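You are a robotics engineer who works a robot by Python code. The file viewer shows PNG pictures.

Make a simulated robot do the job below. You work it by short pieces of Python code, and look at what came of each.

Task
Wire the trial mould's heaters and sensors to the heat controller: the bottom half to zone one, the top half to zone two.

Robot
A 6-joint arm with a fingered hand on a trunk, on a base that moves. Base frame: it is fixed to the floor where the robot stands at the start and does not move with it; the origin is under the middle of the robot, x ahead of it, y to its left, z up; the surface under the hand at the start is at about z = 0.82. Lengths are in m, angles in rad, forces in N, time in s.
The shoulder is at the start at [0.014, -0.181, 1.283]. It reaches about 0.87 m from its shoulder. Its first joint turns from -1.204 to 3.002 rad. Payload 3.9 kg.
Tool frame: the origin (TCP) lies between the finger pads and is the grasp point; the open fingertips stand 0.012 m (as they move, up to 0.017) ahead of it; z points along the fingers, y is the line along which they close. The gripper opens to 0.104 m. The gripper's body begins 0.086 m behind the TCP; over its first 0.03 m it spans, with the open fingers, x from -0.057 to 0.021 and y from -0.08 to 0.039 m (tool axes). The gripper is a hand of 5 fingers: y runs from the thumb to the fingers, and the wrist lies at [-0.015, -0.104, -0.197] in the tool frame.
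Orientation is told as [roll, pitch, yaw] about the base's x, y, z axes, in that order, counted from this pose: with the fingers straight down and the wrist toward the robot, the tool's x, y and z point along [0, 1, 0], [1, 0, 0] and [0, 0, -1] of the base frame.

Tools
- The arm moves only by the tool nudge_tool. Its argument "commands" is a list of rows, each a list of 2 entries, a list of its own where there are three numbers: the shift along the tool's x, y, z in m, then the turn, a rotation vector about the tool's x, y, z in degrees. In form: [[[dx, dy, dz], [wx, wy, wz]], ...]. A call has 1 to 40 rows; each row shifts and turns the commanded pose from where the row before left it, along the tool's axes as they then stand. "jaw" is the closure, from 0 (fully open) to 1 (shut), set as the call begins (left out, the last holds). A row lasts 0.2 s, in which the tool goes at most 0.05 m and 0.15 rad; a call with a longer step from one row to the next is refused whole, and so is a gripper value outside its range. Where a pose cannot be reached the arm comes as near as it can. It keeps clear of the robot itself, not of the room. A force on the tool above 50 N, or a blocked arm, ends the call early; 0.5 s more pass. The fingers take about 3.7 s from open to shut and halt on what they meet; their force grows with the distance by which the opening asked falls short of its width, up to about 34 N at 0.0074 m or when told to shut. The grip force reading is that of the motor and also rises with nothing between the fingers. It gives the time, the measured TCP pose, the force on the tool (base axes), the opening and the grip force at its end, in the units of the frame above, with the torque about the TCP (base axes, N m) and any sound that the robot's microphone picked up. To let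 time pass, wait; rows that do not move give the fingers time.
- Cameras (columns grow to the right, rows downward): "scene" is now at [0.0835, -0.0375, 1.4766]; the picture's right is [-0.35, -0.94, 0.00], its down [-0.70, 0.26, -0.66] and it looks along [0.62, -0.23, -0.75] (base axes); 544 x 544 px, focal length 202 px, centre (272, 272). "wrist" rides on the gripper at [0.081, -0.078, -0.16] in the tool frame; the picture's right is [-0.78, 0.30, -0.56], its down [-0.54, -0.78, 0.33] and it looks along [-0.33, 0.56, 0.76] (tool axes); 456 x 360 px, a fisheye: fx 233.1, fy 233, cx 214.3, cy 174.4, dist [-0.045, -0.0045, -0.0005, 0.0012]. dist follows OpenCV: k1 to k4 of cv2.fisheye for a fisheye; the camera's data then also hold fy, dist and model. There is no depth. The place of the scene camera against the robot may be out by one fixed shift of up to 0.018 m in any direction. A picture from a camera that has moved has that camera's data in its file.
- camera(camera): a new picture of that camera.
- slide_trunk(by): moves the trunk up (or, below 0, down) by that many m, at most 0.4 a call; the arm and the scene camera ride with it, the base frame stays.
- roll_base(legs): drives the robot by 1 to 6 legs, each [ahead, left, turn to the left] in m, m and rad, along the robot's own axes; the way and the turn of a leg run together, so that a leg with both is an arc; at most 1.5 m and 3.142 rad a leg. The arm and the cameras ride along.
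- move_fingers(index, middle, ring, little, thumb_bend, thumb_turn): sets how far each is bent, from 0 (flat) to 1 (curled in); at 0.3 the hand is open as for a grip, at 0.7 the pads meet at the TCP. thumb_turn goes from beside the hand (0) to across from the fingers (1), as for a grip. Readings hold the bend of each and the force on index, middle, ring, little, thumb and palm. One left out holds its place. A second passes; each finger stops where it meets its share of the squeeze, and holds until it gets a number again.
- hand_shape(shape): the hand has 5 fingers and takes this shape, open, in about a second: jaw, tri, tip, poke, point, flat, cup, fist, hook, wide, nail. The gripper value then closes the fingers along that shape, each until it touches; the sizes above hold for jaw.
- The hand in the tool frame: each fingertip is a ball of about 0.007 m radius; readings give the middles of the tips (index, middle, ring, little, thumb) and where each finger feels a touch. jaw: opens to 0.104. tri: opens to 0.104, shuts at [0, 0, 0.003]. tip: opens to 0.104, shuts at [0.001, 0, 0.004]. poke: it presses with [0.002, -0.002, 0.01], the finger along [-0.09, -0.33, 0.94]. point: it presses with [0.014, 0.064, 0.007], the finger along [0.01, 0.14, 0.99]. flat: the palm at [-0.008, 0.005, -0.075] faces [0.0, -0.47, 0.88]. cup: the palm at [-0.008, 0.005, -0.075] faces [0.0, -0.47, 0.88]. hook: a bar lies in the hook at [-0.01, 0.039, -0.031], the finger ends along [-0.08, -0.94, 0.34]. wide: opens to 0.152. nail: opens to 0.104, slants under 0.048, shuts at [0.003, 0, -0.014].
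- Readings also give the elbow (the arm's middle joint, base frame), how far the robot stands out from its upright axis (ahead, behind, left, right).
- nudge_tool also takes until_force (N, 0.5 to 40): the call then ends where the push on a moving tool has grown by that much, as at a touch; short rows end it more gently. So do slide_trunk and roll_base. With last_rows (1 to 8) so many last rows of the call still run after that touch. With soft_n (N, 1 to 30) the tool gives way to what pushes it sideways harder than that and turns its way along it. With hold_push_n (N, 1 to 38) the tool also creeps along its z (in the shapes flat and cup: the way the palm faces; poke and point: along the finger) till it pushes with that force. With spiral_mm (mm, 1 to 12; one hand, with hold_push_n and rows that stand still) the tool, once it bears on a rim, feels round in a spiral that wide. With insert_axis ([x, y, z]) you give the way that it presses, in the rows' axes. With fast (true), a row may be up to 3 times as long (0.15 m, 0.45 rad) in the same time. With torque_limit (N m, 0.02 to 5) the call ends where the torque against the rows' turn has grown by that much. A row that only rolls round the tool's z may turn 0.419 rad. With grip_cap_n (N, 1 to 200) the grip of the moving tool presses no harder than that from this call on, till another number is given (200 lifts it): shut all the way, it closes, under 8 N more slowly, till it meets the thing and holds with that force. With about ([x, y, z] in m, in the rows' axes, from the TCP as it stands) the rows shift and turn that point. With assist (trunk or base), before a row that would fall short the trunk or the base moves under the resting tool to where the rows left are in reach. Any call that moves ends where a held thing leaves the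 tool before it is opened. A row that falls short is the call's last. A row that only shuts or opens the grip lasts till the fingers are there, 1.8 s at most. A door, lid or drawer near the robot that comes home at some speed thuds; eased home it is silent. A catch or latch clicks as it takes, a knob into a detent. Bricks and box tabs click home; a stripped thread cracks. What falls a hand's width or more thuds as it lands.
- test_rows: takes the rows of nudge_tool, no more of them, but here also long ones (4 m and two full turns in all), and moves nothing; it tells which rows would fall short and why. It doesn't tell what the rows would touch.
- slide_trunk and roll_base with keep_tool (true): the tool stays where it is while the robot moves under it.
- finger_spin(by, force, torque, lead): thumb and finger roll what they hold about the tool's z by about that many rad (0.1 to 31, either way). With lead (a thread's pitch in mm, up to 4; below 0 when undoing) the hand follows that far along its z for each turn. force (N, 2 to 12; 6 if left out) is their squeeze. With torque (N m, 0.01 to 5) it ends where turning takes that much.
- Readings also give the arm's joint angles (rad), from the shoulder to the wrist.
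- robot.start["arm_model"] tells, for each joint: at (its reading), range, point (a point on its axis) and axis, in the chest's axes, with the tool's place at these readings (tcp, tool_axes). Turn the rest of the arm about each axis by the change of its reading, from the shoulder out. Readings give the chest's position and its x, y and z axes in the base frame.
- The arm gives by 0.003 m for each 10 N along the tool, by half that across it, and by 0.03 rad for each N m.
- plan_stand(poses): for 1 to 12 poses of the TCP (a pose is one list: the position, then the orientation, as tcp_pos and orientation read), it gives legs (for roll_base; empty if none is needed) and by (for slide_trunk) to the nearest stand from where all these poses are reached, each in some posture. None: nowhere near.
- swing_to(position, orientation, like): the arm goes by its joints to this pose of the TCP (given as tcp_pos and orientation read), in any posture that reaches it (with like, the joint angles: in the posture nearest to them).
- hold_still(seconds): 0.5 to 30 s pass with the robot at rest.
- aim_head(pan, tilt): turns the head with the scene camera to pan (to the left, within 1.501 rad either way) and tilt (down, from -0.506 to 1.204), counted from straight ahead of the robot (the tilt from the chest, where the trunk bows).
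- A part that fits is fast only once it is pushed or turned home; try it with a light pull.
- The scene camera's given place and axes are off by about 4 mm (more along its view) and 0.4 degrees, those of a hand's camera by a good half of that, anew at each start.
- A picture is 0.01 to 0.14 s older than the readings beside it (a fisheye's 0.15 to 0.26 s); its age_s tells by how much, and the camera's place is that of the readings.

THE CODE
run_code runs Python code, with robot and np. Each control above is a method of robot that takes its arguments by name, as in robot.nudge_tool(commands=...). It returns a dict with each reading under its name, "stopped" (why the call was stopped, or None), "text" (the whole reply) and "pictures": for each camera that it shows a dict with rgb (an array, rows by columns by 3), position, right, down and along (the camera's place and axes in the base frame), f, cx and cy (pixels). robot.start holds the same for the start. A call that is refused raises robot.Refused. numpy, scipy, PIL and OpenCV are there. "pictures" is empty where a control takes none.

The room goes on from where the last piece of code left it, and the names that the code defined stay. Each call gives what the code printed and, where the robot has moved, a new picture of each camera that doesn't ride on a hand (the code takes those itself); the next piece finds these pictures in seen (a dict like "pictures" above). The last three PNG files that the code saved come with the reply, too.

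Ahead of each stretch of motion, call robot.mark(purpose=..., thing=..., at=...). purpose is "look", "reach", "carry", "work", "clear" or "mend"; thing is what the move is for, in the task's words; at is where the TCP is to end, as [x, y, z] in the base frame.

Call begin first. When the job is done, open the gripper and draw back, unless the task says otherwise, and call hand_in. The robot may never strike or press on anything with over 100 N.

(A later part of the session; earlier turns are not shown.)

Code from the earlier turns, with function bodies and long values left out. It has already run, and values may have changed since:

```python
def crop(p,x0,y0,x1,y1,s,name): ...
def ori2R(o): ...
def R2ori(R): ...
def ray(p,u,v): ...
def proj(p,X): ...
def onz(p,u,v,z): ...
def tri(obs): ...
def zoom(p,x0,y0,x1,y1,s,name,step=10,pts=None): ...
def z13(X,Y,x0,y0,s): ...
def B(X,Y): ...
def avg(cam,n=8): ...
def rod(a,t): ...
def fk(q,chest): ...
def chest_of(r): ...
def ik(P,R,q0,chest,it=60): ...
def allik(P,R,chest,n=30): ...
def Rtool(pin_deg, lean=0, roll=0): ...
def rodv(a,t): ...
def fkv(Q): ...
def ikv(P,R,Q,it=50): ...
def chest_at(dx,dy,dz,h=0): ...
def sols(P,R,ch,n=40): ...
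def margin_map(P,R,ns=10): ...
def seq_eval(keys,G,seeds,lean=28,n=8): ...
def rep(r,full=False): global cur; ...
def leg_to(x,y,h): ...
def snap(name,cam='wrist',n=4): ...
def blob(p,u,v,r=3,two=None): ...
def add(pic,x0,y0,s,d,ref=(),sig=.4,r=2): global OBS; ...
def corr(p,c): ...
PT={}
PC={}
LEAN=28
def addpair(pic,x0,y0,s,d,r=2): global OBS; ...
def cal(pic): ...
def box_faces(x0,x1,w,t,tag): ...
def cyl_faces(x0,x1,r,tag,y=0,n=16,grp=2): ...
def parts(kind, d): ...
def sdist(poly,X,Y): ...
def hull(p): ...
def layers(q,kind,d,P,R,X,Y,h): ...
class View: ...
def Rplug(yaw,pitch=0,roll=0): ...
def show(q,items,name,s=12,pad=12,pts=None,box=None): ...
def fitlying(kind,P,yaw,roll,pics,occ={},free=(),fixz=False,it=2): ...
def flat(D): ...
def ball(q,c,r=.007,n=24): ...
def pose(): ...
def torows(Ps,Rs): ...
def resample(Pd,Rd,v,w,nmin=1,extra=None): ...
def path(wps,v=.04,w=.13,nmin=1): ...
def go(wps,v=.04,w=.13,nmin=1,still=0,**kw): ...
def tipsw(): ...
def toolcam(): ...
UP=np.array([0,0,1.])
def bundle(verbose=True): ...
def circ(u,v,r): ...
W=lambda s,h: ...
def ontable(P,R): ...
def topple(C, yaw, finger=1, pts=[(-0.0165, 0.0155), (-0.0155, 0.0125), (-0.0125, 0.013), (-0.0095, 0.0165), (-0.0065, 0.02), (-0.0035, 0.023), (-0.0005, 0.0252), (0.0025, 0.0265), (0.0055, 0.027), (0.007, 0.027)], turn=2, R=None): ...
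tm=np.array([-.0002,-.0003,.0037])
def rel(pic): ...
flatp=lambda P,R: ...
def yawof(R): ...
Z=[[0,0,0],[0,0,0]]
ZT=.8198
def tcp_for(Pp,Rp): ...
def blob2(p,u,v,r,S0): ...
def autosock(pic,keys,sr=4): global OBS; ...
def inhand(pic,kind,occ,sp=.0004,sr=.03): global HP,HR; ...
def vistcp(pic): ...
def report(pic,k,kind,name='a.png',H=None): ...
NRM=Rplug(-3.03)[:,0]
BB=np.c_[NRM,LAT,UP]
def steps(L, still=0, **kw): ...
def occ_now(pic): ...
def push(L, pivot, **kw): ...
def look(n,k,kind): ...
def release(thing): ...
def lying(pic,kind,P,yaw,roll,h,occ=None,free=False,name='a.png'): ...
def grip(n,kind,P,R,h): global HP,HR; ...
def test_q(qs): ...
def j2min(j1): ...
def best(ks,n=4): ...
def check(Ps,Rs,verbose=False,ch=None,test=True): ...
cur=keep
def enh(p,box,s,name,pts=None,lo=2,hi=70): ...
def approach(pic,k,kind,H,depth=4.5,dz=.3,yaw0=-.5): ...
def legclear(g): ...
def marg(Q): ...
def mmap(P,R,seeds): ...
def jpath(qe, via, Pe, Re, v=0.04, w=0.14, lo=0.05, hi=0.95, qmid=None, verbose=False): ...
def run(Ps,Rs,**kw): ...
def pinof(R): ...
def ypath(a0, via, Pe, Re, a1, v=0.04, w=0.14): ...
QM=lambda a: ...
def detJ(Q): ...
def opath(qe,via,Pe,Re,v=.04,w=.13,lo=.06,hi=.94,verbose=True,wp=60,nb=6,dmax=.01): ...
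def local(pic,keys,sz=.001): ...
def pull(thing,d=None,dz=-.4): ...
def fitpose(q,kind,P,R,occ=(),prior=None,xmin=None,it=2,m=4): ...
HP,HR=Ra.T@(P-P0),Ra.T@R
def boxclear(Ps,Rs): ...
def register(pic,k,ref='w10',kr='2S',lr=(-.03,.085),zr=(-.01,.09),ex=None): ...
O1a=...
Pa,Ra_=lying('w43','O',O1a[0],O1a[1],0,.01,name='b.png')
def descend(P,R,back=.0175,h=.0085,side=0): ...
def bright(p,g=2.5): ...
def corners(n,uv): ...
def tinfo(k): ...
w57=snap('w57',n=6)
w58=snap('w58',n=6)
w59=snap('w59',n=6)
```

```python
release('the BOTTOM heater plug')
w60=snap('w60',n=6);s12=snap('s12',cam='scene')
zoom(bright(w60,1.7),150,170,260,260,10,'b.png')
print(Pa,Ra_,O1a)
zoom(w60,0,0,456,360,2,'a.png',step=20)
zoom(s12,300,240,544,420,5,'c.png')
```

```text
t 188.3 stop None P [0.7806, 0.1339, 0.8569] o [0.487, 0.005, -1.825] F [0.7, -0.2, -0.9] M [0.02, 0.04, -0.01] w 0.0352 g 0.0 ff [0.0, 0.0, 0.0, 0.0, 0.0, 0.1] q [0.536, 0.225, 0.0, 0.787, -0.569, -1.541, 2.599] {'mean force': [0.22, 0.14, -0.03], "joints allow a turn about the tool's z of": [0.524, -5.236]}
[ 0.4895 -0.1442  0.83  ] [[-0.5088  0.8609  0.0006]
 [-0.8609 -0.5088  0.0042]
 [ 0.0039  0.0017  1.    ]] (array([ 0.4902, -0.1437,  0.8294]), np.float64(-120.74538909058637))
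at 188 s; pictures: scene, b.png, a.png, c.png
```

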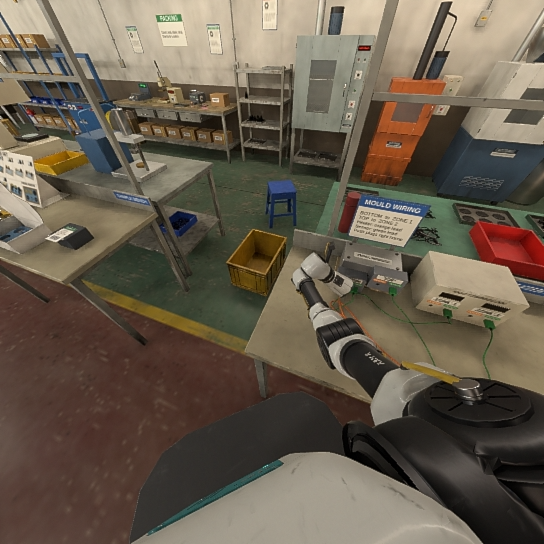

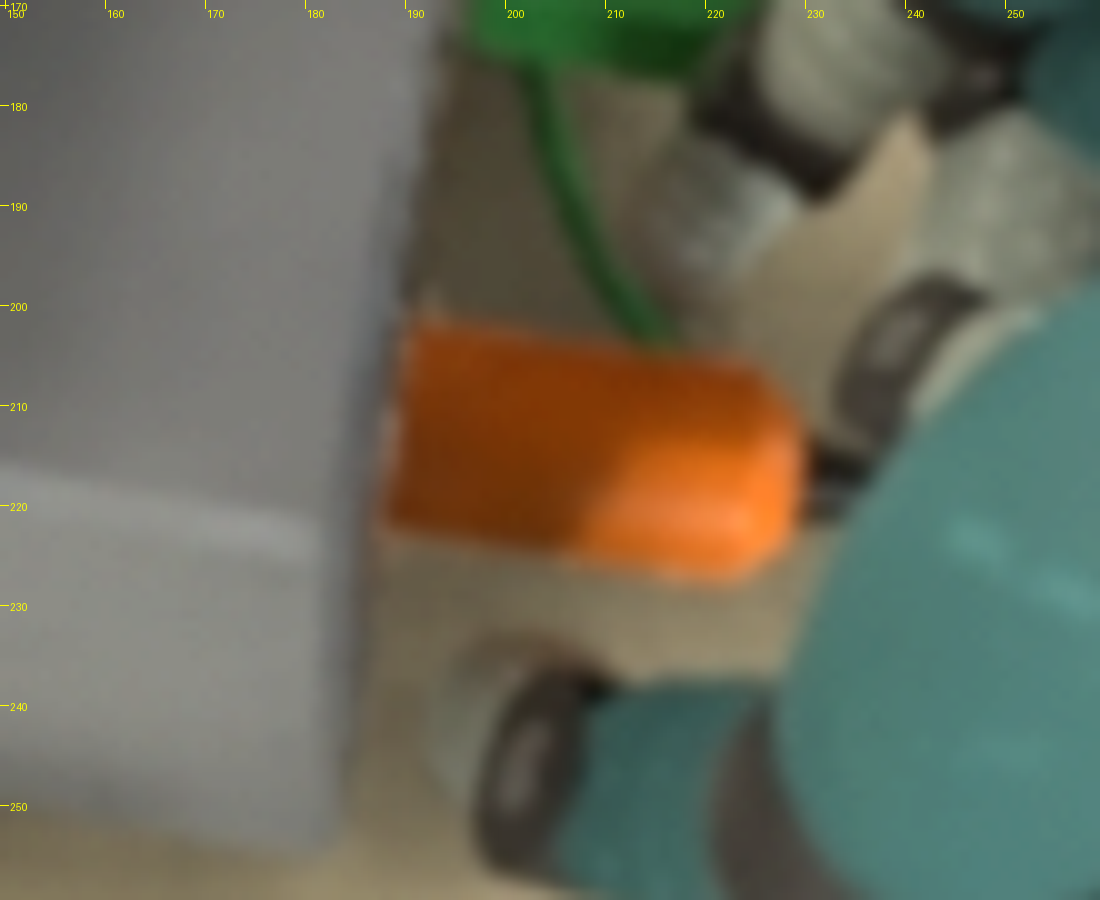

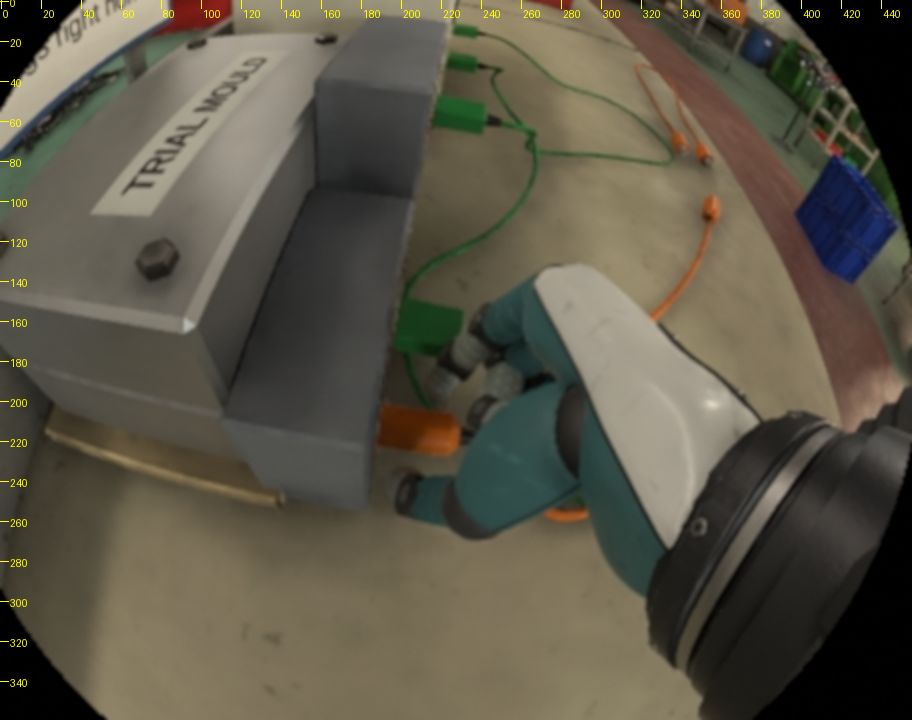

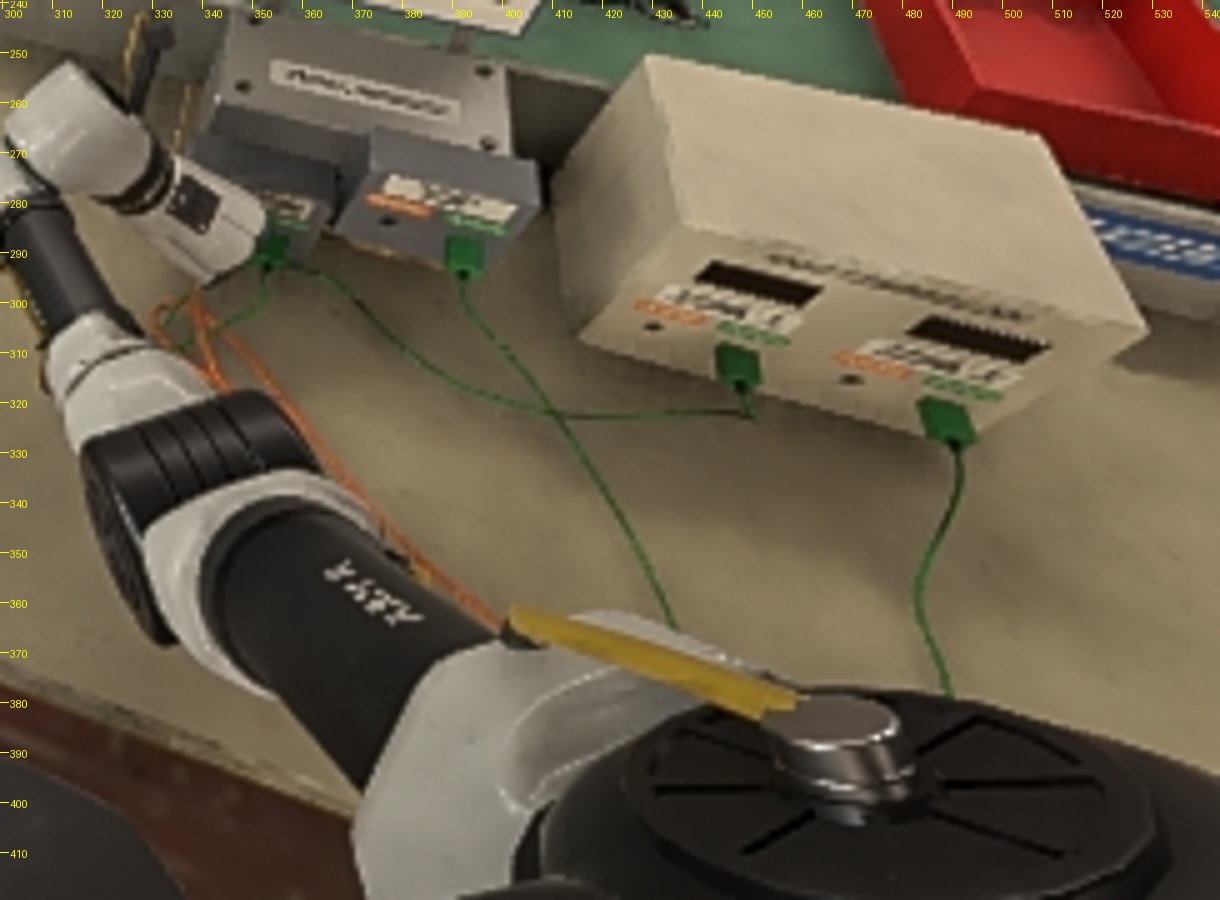

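```python
PC['w60']=PC['w46'].copy()
show(cal('w60'),[('O',Pa,Ra_)],'a.png',pad=25)
print(onz(cal('w60'),355.3,103,ZT+.01), Pa-.017*Ra_[:,0])
def hover(P,yaw,up=.04,back=.0175):
    Rg=Rtool(yaw,LEAN);Cg=P-back*Rplug(yaw)[:,0];Cg[2]=ZT+.0085+up;return Cg-Rg@tm,Rg
Ph,Rh=hover(Pa,-120.6)
qe,e=ik(Ph,Rh,[-.5,1.1,0,1.5,1.5,-1.7,-1.9],chest_of(cur));print(qe,e,marg(qe))
P0,_=pose()
pp=opath(qe,[P0-.028*NRM+.035*UP,np.array([.65,.04,.95]),Ph+[.015,.02,.04]],Ph,Rh,dmax=.008);check(*pp);boxclear(*pp)
```

```text
[ 0.4986 -0.1354  0.8298] [ 0.4981 -0.1296  0.83  ]
[-0.4318  1.1375  0.      1.4657  1.563  -1.7932 -1.9374] 7.04032674596009e-05 [0.2139]
det ends [-0.0346 -0.0149] min 0.0126 margin 0.15 dev 0.0033
0 [0.781 0.134 0.857] pin -15 0 roll 0 zmin 0.846 xmax 0.797
1 [0.778 0.134 0.863] pin -13 -2 roll 1 zmin 0.852 xmax 0.796
2 [0.771 0.136 0.873] pin -9 -5 roll 3 zmin 0.861 xmax 0.795
3 [0.764 0.135 0.878] pin -4 -10 roll 3 zmin 0.866 xmax 0.796
6 [0.746 0.133 0.898] pin 15 -22 roll 8 zmin 0.883 xmax 0.797
9 [0.729 0.122 0.915] pin 38 -30 roll 15 zmin 0.897 xmax 0.79
12 [0.708 0.101 0.928] pin 63 -33 roll 24 zmin 0.907 xmax 0.782
15 [0.683 0.075 0.94 ] pin 89 -31 roll 34 zmin 0.916 xmax 0.767
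18 [0.657 0.048 0.949] pin 112 -25 roll 44 zmin 0.923 xmax 0.75
21 [0.632 0.021 0.95 ] pin 133 -15 roll 50 zmin 0.924 xmax 0.741
24 [ 0.604 -0.008  0.944] pin 151 -4 roll 51 zmin 0.918 xmax 0.718
27 [ 0.575 -0.04   0.936] pin 170 5 roll 44 zmin 0.909 xmax 0.692
30 [ 0.545 -0.07   0.929] pin -171 12 roll 32 zmin 0.9 xmax 0.668
33 [ 0.521 -0.098  0.919] pin -150 13 roll 19 zmin 0.897 xmax 0.64
36 [ 0.507 -0.118  0.9  ] pin -131 8 roll 7 zmin 0.888 xmax 0.614
37 [ 0.503 -0.122  0.892] pin -125 4 roll 3 zmin 0.881 xmax 0.606
38 [ 0.5   -0.125  0.882] pin -122 2 roll 1 zmin 0.871 xmax 0.6
39 [ 0.499 -0.128  0.872] pin -121 0 roll 0 zmin 0.861 xmax 0.597
rows 39 margins [0.4, 0.44, 0.39, 0.35, 0.31, 0.28, 0.25, 0.23, 0.21, 0.19, 0.18, 0.17, 0.16, 0.15, 0.15, 0.15, 0.15, 0.15, 0.15, 0.16, 0.16, 0.16, 0.17, 0.17, 0.18, 0.18, 0.19, 0.19, 0.2, 0.2, 0.21, 0.22, 0.22, 0.23, 0.23, 0.23, 0.23, 0.23, 0.22, 0.21] err 0.0001 maxdq 0.14 qend [-0.43  1.14  1.47  1.56 -1.79 -1.94]
  test: every row is in reach
box clearance mm [7, 10, 18, 28, 34, 31, 29, 27, 26, 25, 25, 26, 28, 31, 34, 39, 45, 52, 53, 52, 53, 55, 59, 66, 75, 85, 98, 112, 117, 114, 113, 112, 111, 111, 111, 110, 110, 109, 107, 105]
at 188 s; pictures: scene, a.png
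```

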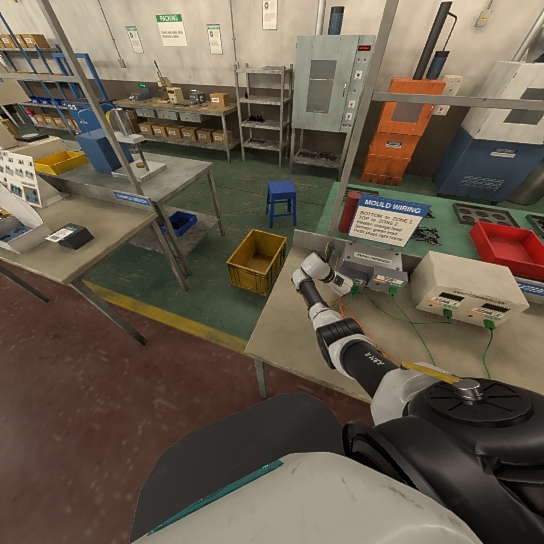

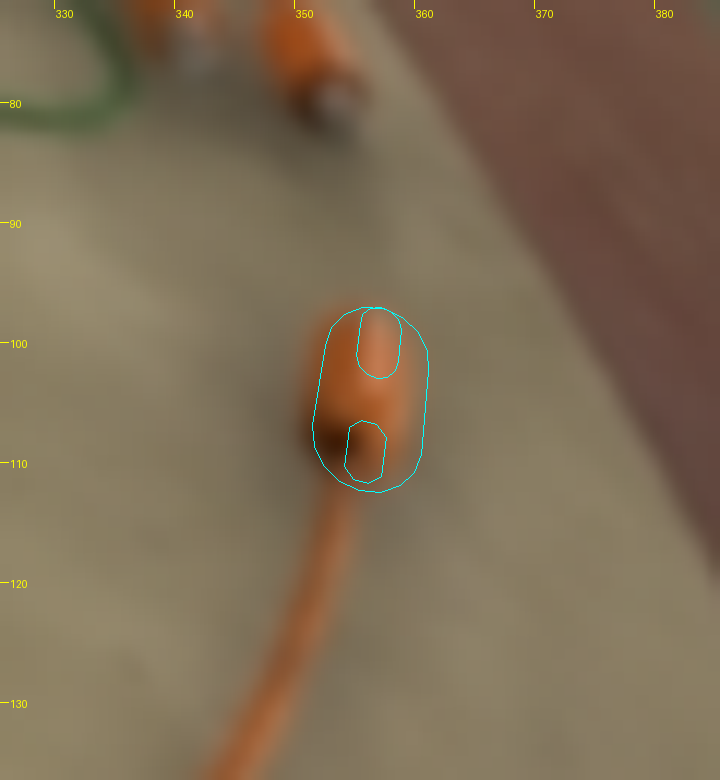

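```python
robot.mark(purpose='reach',thing='the other orange plug of the BOTTOM heater lead',at=(Ph-.04*UP).tolist())
run(*pp,jaw=.715)
w61=snap('w61',n=6);P,R=lying('w61','O',Pa,-120.6,0,.01)
zoom(w61,0,0,456,360,2,'b.png',step=20)
s13=snap('s13',cam='scene');zoom(s13,290,240,534,420,5,'c.png')
```

```text
t 196.6 stop None P [0.4942, -0.1276, 0.8724] o [0.491, -0.002, 2.604] F [-0.1, -0.1, 1.5] M [0.01, 0.01, 0.04] w 0.027 g 0.0 ff [0.0, 0.0, 0.0, 0.1, 0.0, 0.0] q [-0.485, 1.182, 0.0, 1.515, 1.614, -1.751, -1.904] {"joints allow a turn about the tool's z of": [0.349, -0.175]}
   miss mm [-4.7  0.1  0.7] deg [-0.06  0.17 -0.2 ]
fit [ 0.4903 -0.1433  0.8298] ypr [-120.3   -0.     0. ] rms 2.81
at 197 s; pictures: scene, a.png, b.png, c.png
```

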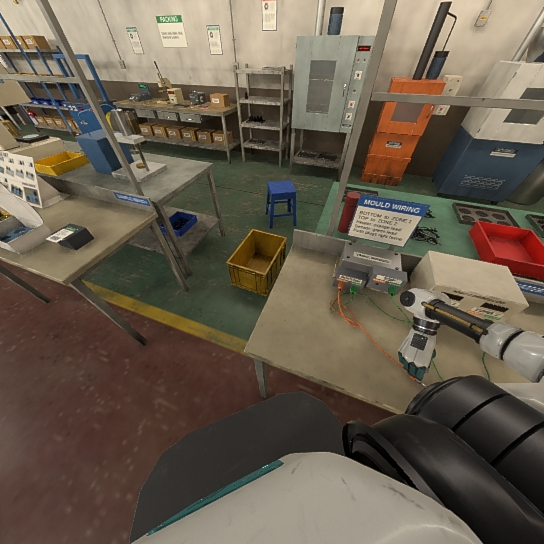

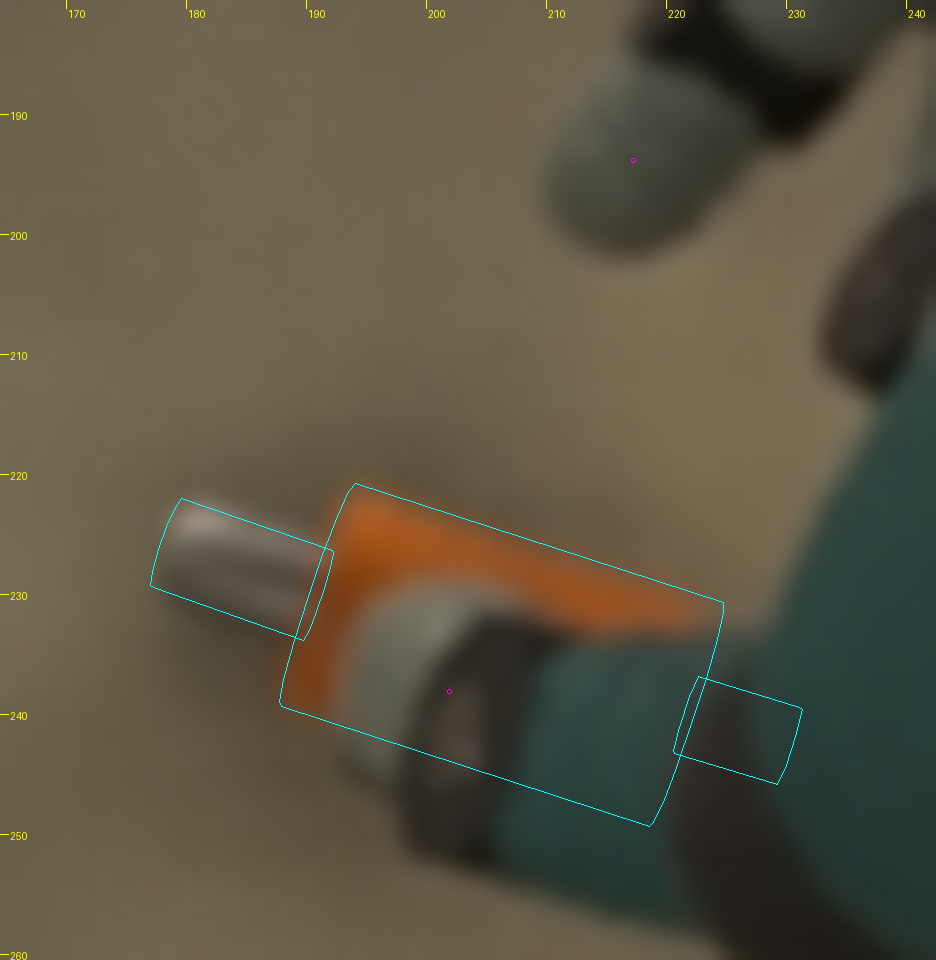

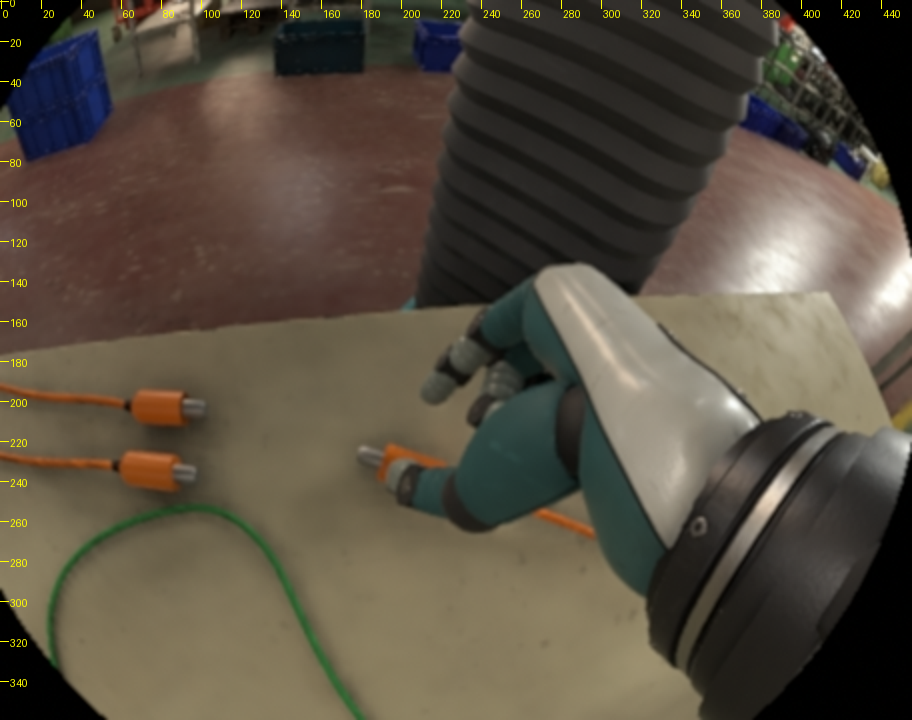

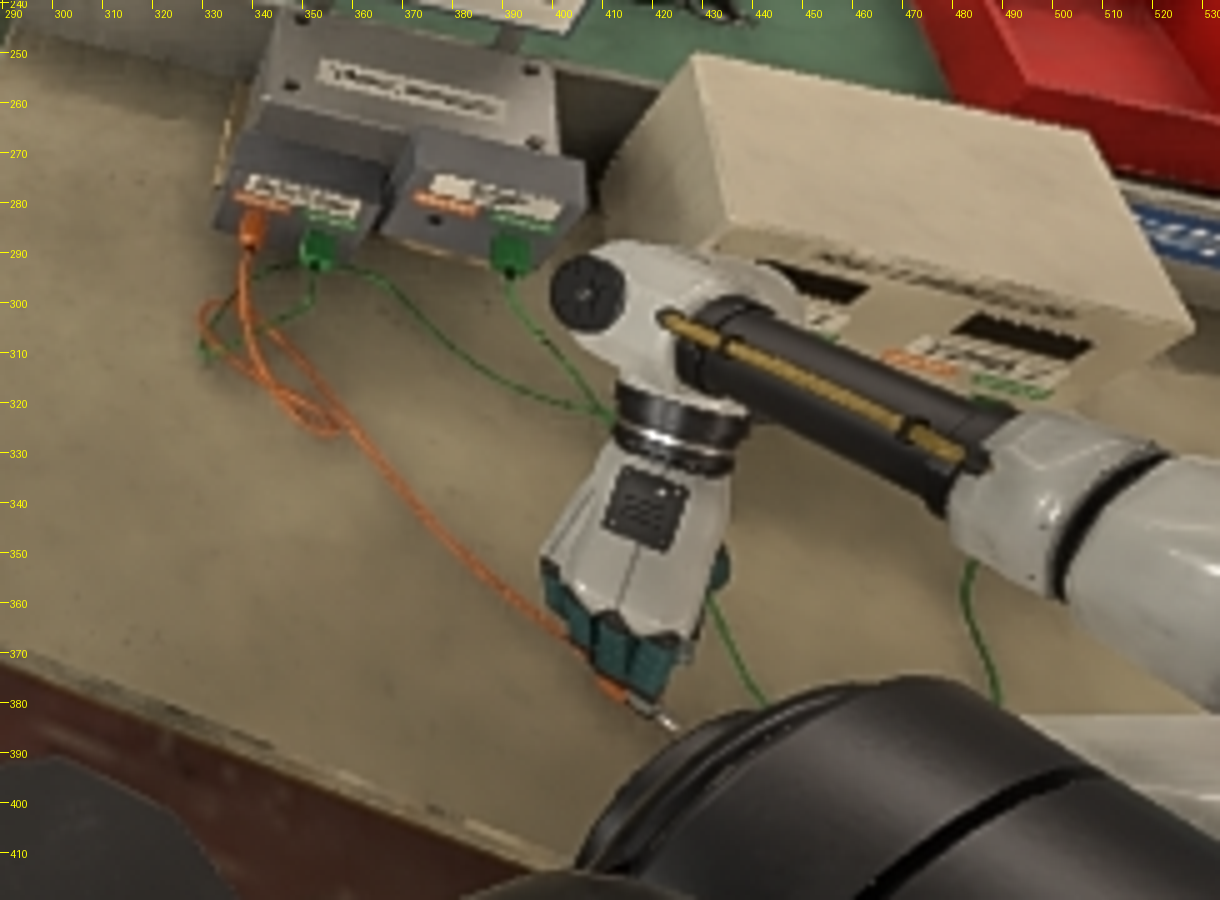

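```python
O2a_=lying('w61','O',np.array([.4835,-.256,.83]),81,0,.01,name='d.png');O2b_=lying('w61','O',np.array([.445,-.250,.83]),80,0,.01,name='e.png')
descend(P,R)
w62=snap('w62');P2,R2=lying('w62','O',P,yawof(R),0,.01,name='a.png');print('tips in plug',((tipsw()-P2)@R2*1000).round(1).tolist())
```

```text
fit [ 0.4825 -0.2525  0.8297] ypr [80.1 -0.4 -0. ] rms 3.2
fit [ 0.4446 -0.2464  0.8297] ypr [80.9 -0.6 -0. ] rms 3.05
t 199.6 stop stopped in row 11: the force on the tool changed by as much as was asked; the commanded pose now lies on the row's line, as far along as the tool got P [0.4998, -0.1284, 0.8326] o [0.493, -0.001, 2.612] F [-0.8, 0.1, 2.0] M [-0.02, 0.02, 0.02] w 0.0279 g 0.0 ff [0.0, 0.0, 0.0, 0.0, 1.7, 0.1] q [-0.293, 0.967, 0.0, 1.342, 1.349, -1.883, -2.004] {'touch': [None, None, None, None, [-0.0044, -0.0243, 0.012]], "joints allow a turn about the tool's z of": [0.698, -0.175], 'stopped in row 11': "the force on the tool changed by as much as was asked; the commanded pose now lies on the row's line, as far along as the tool got"}
   miss mm [ 0.1 -1.8  0.9] deg [-0.18  0.17 -0.08]
[[ 0.4793 -0.1182  0.8291]
 [ 0.5175 -0.1415  0.8305]]
fit [ 0.4905 -0.1441  0.8296] ypr [-120.3   -0.3   -0. ] rms 4.31
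tips in plug [[-16.7, -22.7, -0.4], [-15.9, 22.0, 1.0]]
at 200 s; pictures: scene, d.png, e.png, a.png
```

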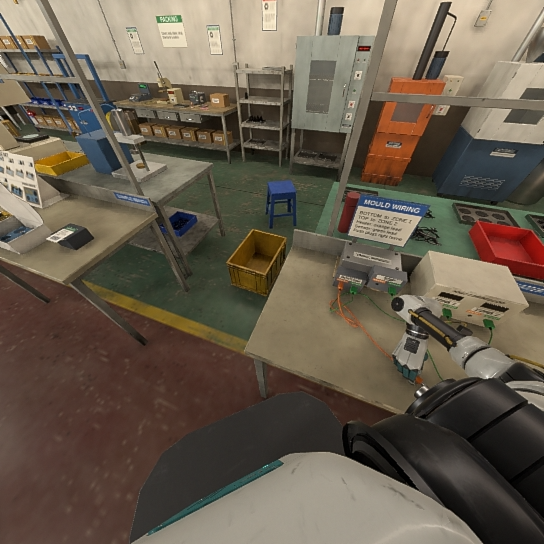

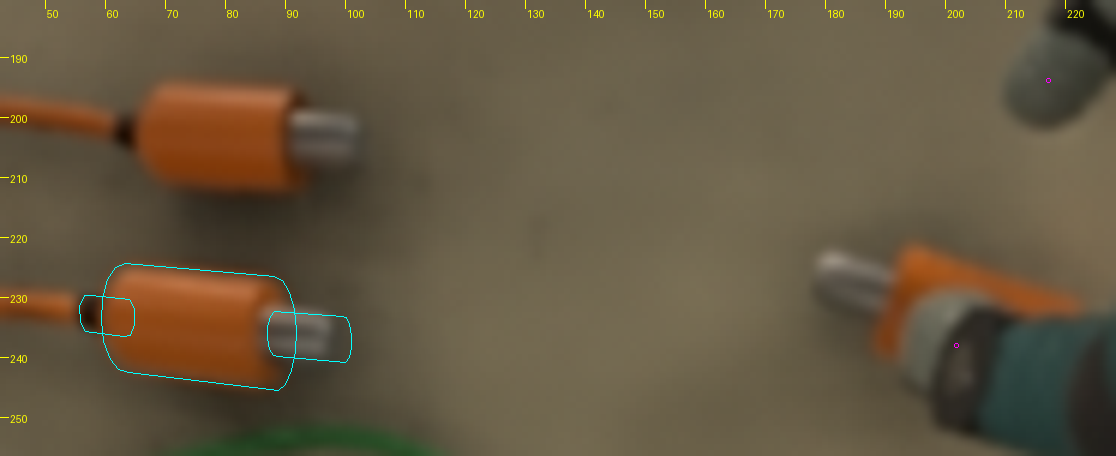

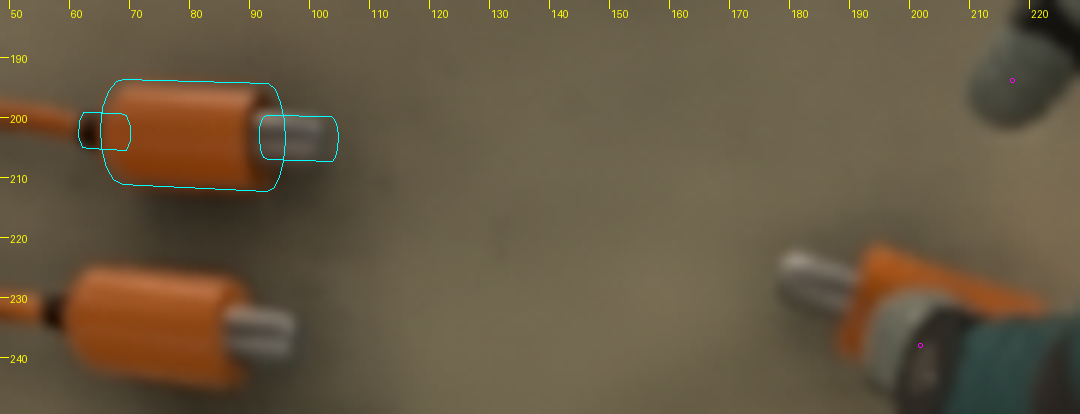

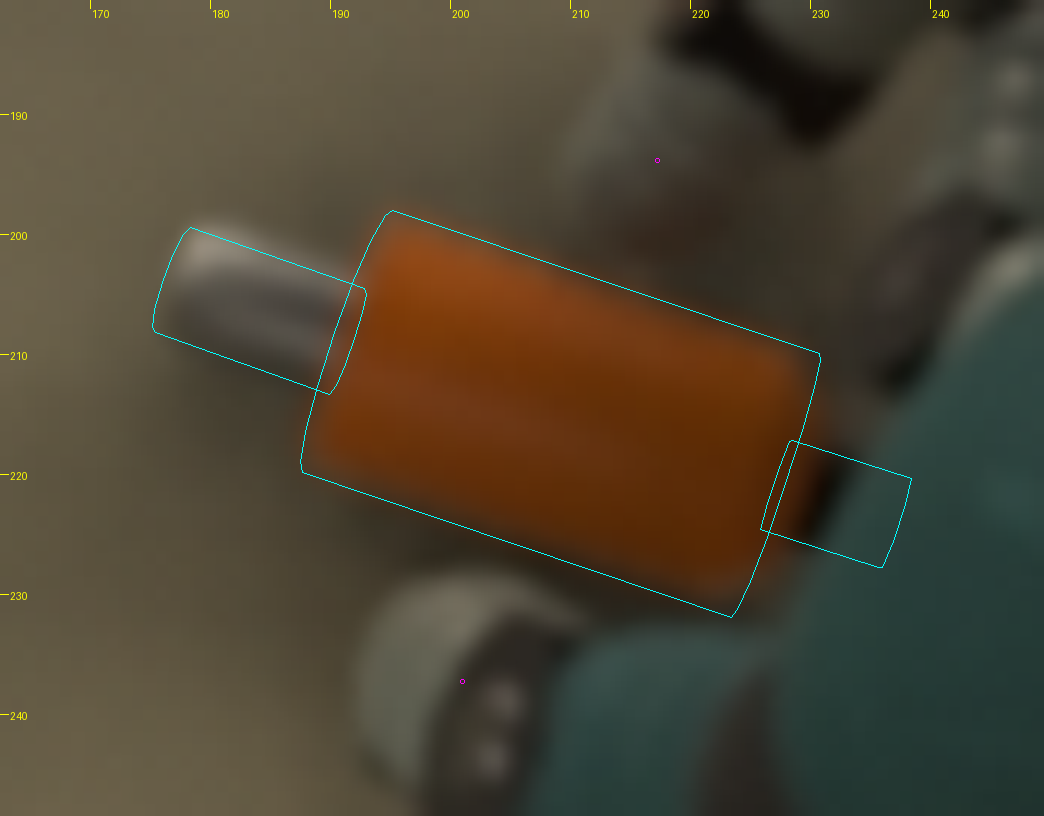

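```python
def gripO(n,P,R,up=0.):
    global HP,HR
    steps([(0,0,up)],jaw=1.0)
    if min(cur['finger forces'][0],cur['finger forces'][4])<5: rep(robot.nudge_tool(commands=[Z],jaw=1.0))
    snap(n);P,R=lying(n,'O',P,yawof(R),0,.01,name='c.png');print('tips in plug',((tipsw()-P)@R*1000).round(1).tolist())
    P0,Ra=pose();HP,HR=Ra.T@(P-P0),Ra.T@R;print(HP)
gripO('w63',P2,R2,.8);tinfo('1H')
Pt,Rt=tcp_for(PT['1H']-.04*NRM,Rplug(-4))
qe,e=ik(Pt,Rt,[-.2,.9,0,1.1,.2,-1.,2.4],chest_of(cur));print(qe,e,marg(qe))
P0,_=pose()
pp=opath(qe,[P0+[.005,.005,.045],np.array([.60,-.13,.93]),Pt-.05*NRM+.045*UP],Pt,Rt,dmax=.008);check(*pp);boxclear(*pp)
for d,y in ((.0,0),(.036,0),(.01,-11),(.04,-11)):
    Rr=rod(UP,np.radians(y))@Rt;q_,e=ik(Pt+d*NRM,Rr,qe,chest_of(cur));print(d,y,q_.round(2),round(e,4),marg(q_));boxclear([Pt+d*NRM],[Rr])
```

```text
t 201.7 stop None P [0.5, -0.127, 0.8336] o [0.493, -0.001, 2.612] F [0.0, 0.5, 0.1] M [-0.03, 0.01, -0.02] w 0.0121 g 34.0 ff [29.9, 0.1, 0.1, 0.0, 30.0, 0.0] q [-0.291, 0.967, 0.0, 1.347, 1.353, -1.887, -1.998] {'touch': [[0.0009, 0.0102, 0.0039], None, None, None, [0.0002, -0.0098, 0.0016]], "joints allow a turn about the tool's z of": [0.698, -0.175]}
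   moved [0.1 1.4 1. ] tips [0.0014, 0.0141, 0.0037] [-0.0002, -0.0127, 0.0018]
fit [ 0.4904 -0.1429  0.8297] ypr [-119.4   -0.2    0. ] rms 5.22
tips in plug [[-15.8, -13.6, 1.4], [-17.7, 13.2, 2.3]]
[0.0145 0.0002 0.0122]
   tips [[-300.9, 66.3, -32.8], [-276.0, 56.0, -32.0]] touch [[3.6, -1.5, -0.4], [-2.7, 1.1, 0.4]] F [-0.   0.5  0.1] None
[-0.429   0.9792  0.      1.3359  0.206  -1.1698  2.684 ] 4.474559024283524e-06 [0.318]
det ends [-0.0188 -0.0158] min 0.0079 margin 0.11 dev 0.0032
0 [ 0.5   -0.127  0.834] pin -120 0 roll 0 zmin 0.823 xmax 0.598
1 [ 0.501 -0.125  0.845] pin -122 1 roll 2 zmin 0.834 xmax 0.6
2 [ 0.501 -0.124  0.855] pin -126 4 roll 5 zmin 0.843 xmax 0.603
3 [ 0.501 -0.123  0.863] pin -132 8 roll 9 zmin 0.85 xmax 0.607
6 [ 0.507 -0.122  0.883] pin -150 13 roll 24 zmin 0.858 xmax 0.623
9 [ 0.524 -0.123  0.899] pin -170 12 roll 39 zmin 0.868 xmax 0.644
12 [ 0.548 -0.125  0.914] pin 173 3 roll 53 zmin 0.885 xmax 0.664
15 [ 0.574 -0.126  0.925] pin 157 -10 roll 60 zmin 0.897 xmax 0.686
18 [ 0.598 -0.13   0.93 ] pin 141 -24 roll 56 zmin 0.903 xmax 0.709
21 [ 0.617 -0.141  0.928] pin 123 -38 roll 45 zmin 0.903 xmax 0.715
24 [ 0.635 -0.159  0.924] pin 98 -51 roll 30 zmin 0.903 xmax 0.722
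27 [ 0.653 -0.179  0.922] pin 62 -56 roll 14 zmin 0.905 xmax 0.736
30 [ 0.67  -0.194  0.917] pin 28 -48 roll 1 zmin 0.905 xmax 0.753
33 [ 0.685 -0.2    0.907] pin 9 -32 roll -7 zmin 0.891 xmax 0.754
36 [ 0.704 -0.2    0.891] pin -2 -13 roll -6 zmin 0.877 xmax 0.741
37 [ 0.713 -0.2    0.885] pin -4 -6 roll -4 zmin 0.872 xmax 0.735
38 [ 0.721 -0.201  0.875] pin -5 -2 roll -1 zmin 0.863 xmax 0.73
39 [ 0.725 -0.201  0.868] pin -5 0 roll 0 zmin 0.857 xmax 0.733
rows 39 margins [0.11, 0.14, 0.17, 0.19, 0.21, 0.23, 0.25, 0.27, 0.29, 0.31, 0.33, 0.35, 0.37, 0.39, 0.4, 0.41, 0.42, 0.43, 0.43, 0.44, 0.44, 0.44, 0.45, 0.45, 0.46, 0.46, 0.47, 0.48, 0.49, 0.5, 0.51, 0.53, 0.54, 0.56, 0.58, 0.61, 0.5, 0.39, 0.34, 0.32] err 0.0 maxdq 0.15 qend [-0.43  0.98  1.34  0.21 -1.17  2.68]
  test: every row is in reach
box clearance mm [88, 92, 96, 100, 102, 104, 105, 106, 107, 109, 110, 113, 116, 119, 112, 102, 94, 89, 79, 71, 66, 63, 62, 63, 65, 61, 57, 54, 53, 52, 53, 55, 59, 62, 66, 70, 69, 60, 52, 47]
0.0 0 [-0.43  0.98  0.    1.34  0.21 -1.17  2.68] 0.0 [0.318]
box clearance mm [47]
0.036 0 [-0.2   0.9   0.    1.14  0.15 -1.13  2.51] 0.0001 [0.4896]
box clearance mm [11]
0.01 -11 [-0.2   0.89  0.    1.2   0.16 -1.32  2.65] 0.0 [0.3524]
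box clearance mm [33]
0.04 -11 [-0.01  0.83  0.    1.    0.08 -1.26  2.53] 0.0001 [0.4696]
box clearance mm [3]
at 202 s; pictures: scene, c.png
```

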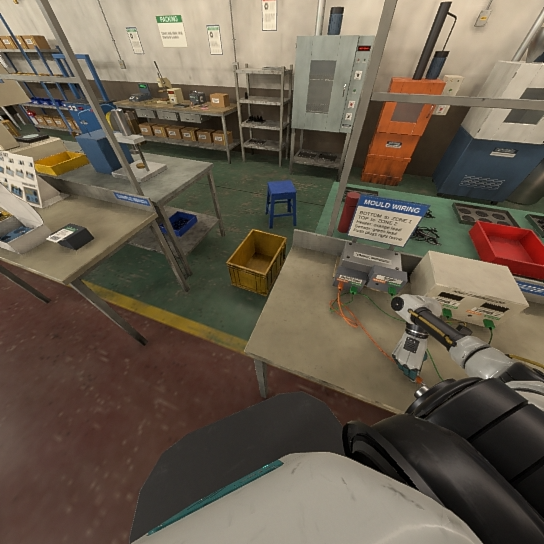

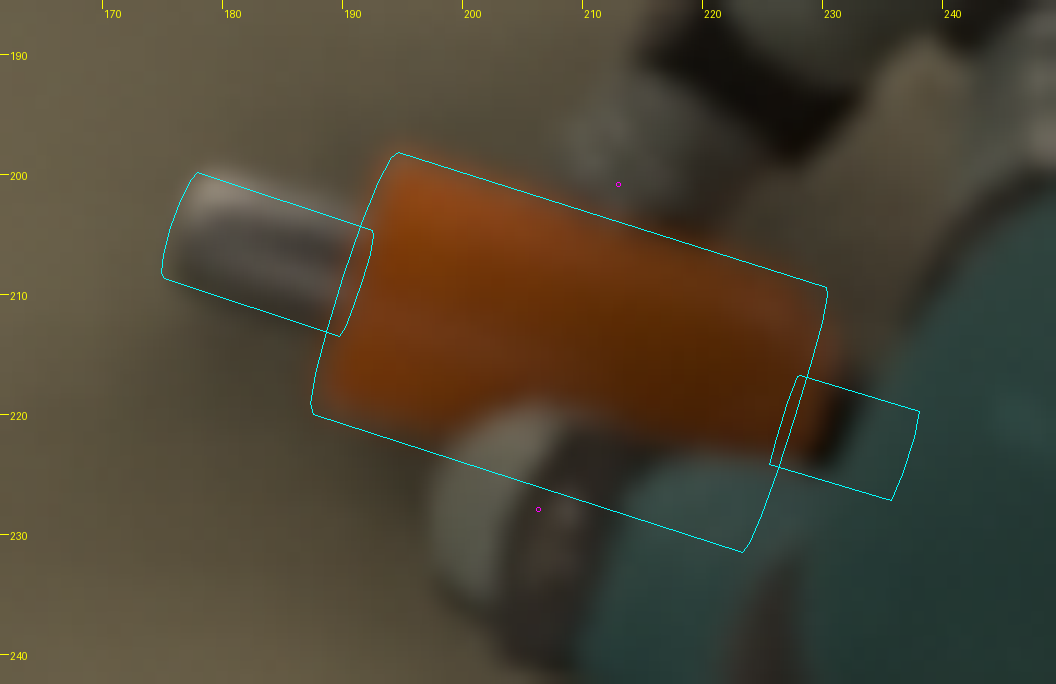

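```python
pp=opath(qe,[P0+[.005,.005,.05],np.array([.595,-.12,.95]),Pt-.05*NRM+.058*UP],Pt,Rt,dmax=.007,verbose=False);ok=check(*pp);bc=boxclear(*pp)
if ok and bc>25 and len(pp[0])<=41:
    robot.mark(purpose='carry',thing='orange heater plug to the ZONE 1 heater socket',at=(Pt+.036*NRM).tolist())
    run(*pp)
    w64=snap('w64',n=6);zoom(w64,0,0,456,360,2,'c.png',step=20)
    autosock('w64',['1H','2H'],sr=5);local('w64',['1H','2H']);H=inhand('w64','O',occ_now('w64'));report('w64','1H','O','a.png',H);report('w64','1H','O','b.png')
```

```text
det ends [-0.0188 -0.0158] min 0.0069 margin 0.11 dev 0.0034
rows 40 margins [0.11, 0.14, 0.16, 0.19, 0.2, 0.22, 0.23, 0.24, 0.26, 0.27, 0.29, 0.3, 0.32, 0.33, 0.34, 0.35, 0.35, 0.36, 0.36, 0.36, 0.36, 0.37, 0.37, 0.37, 0.38, 0.39, 0.4, 0.42, 0.43, 0.45, 0.46, 0.47, 0.49, 0.51, 0.53, 0.56, 0.59, 0.49, 0.38, 0.34, 0.32] err 0.0 maxdq 0.15 qend [-0.43  0.98  1.34  0.21 -1.17  2.68]
  test: every row is in reach
box clearance mm [88, 92, 96, 100, 102, 104, 105, 107, 109, 111, 114, 117, 121, 125, 117, 106, 97, 90, 87, 78, 71, 66, 65, 66, 68, 64, 59, 55, 52, 51, 51, 53, 55, 58, 62, 65, 69, 68, 59, 51, 47]
t 210.3 stop None P [0.7268, -0.2005, 0.8698] o [0.492, -0.002, -1.656] F [0.6, 0.8, -0.9] M [0.01, 0.0, -0.04] w 0.0129 g 33.9 ff [29.8, 0.0, 0.0, 0.0, 29.7, 0.1] q [-0.452, 0.997, 0.0, 1.367, 0.213, -1.185, 2.707] {'touch': [[0.001, 0.0114, 0.0033], None, None, None, [0.0012, -0.0068, 0.0021]], "joints allow a turn about the tool's z of": [0.873, -1.222]}
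   miss mm [1.9 0.1 2. ] deg [-0.06 -0.11  0.06]
1H [1.1 1.5]; 2H [0.4 1.7]; 
local shift mm [ 1.1 -0.7  1.3] res [-0.16  0.17  0.22 -0.35  0.45]
fit [ 0.7451 -0.2061  0.866 ] ypr [-11.1   1.4  -0.1] rms 4.57
 slip mm [ 0.1 -3.8  0.2] deg [ 0.   1.5 -7.2]
vis-read [ 0.9  0.7 -0.5] tip-socket (in,left,up) mm [-23.8  -4.7   1.3] face [-37.2  -2.8   1.6] ypr [-8.   1.4 -0. ]
vis-read [ 0.9  0.7 -0.5] tip-socket (in,left,up) mm [-23.7   0.8   1.5] face [-37.2   1.    1.5] ypr [-0.9 -0.1  0. ]
at 211 s; pictures: scene, c.png, a.png, b.png
```

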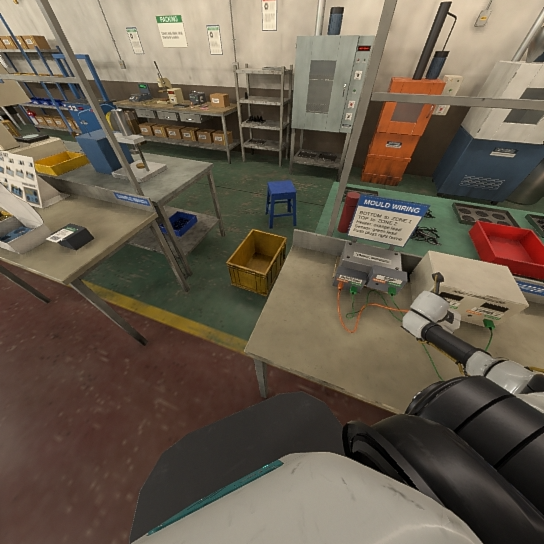

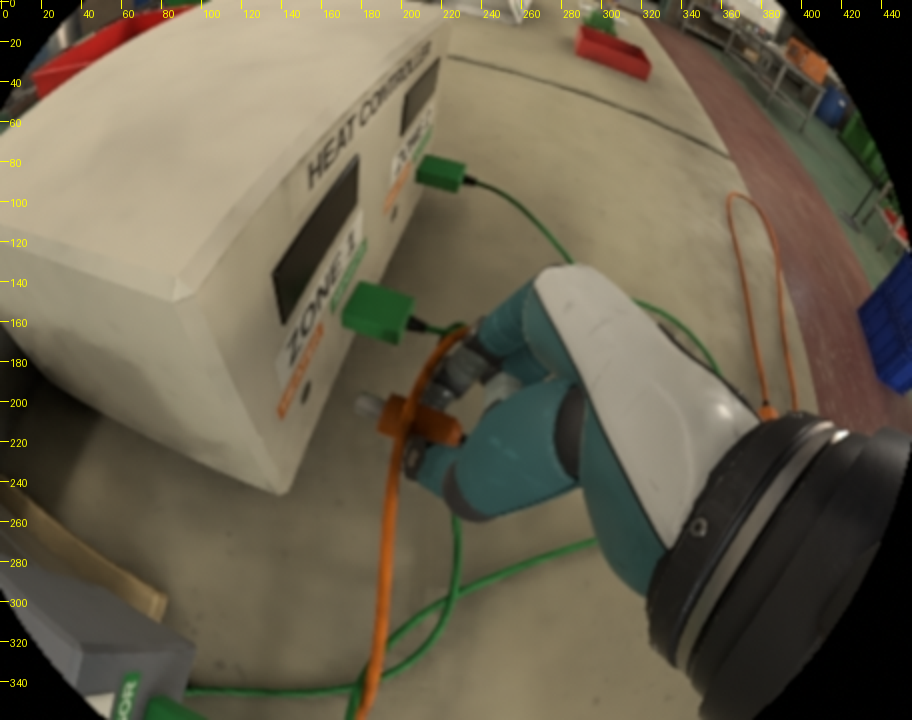

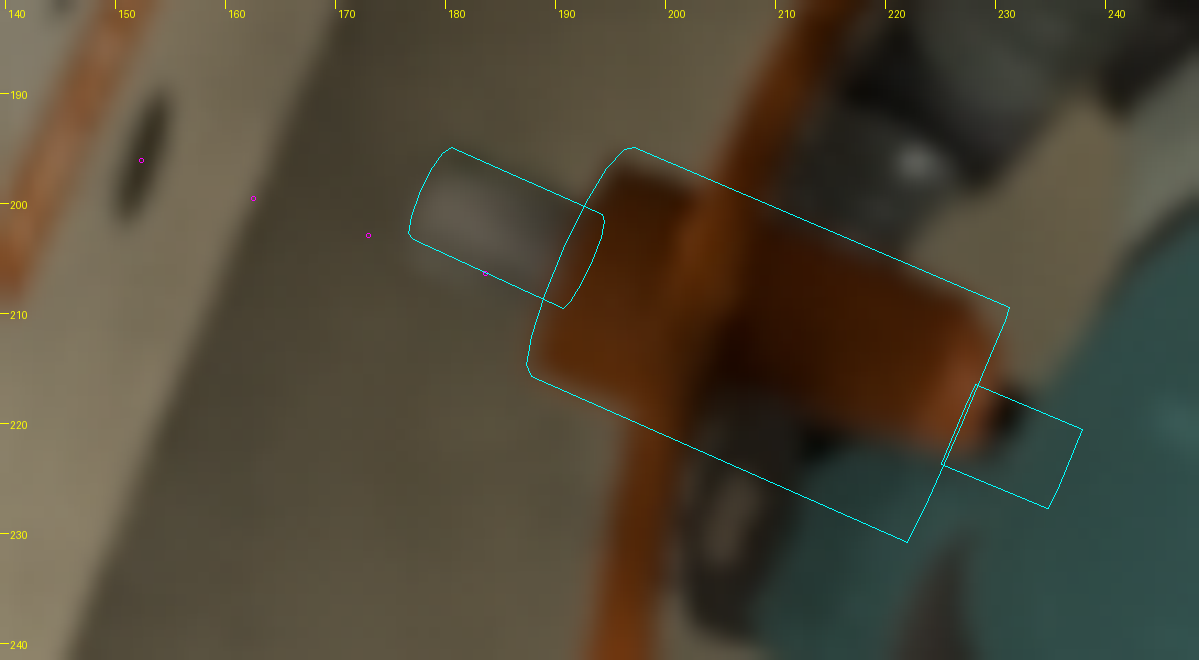

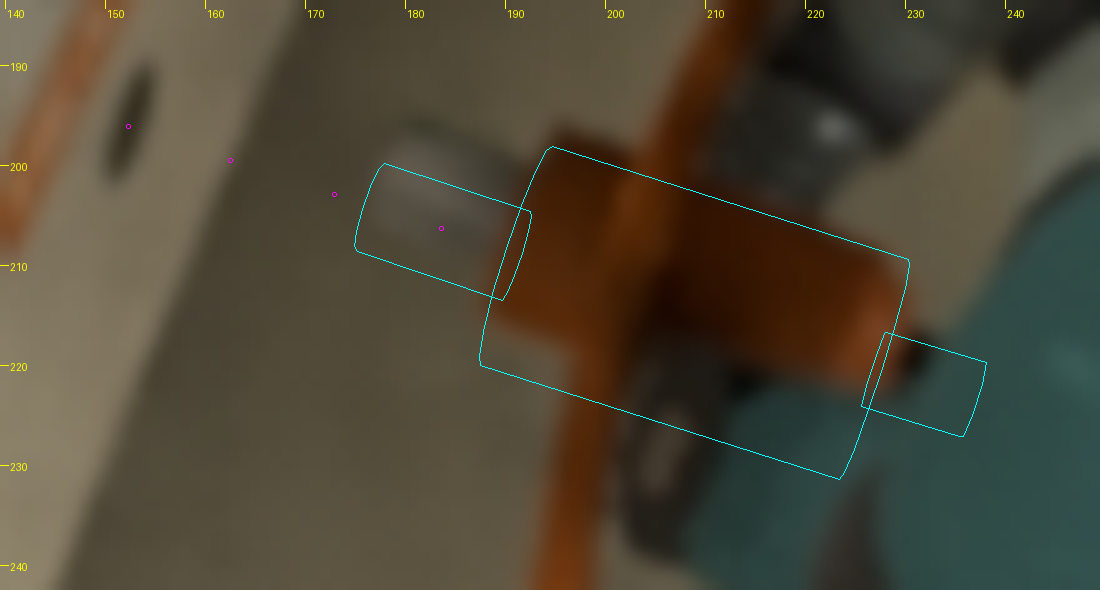

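```python
w64=snap('w64',n=14);s14=snap('s14',cam='scene',n=6)
autosock('w64',['1H','2H'],sr=5);local('w64',['1H','2H'])
zoom(s14,310,250,510,390,6,'c.png')
zoom(bright(w64,2.3),165,180,245,240,14,'a.png',step=5,pts=proj(rel('w64'),tipsw()))
zoom(bright(w64,1.8),140,120,320,300,6,'b.png')
print(cur['fingertips'])
```

```text
1H [ 0.2 -0.3]; 2H [-0.2  0.4]; 
local shift mm [ 1.1 -0.5  1.5] res [-0.16  0.2   0.22 -0.42  0.51]
[[-0.0001, 0.0148, 0.0038], [-0.0076, -0.0016, -0.0591], [-0.0246, -0.0037, -0.0656], [-0.0371, -0.005, -0.0699], [0.0015, -0.0119, 0.0018]]
at 211 s; pictures: c.png, a.png, b.png
```

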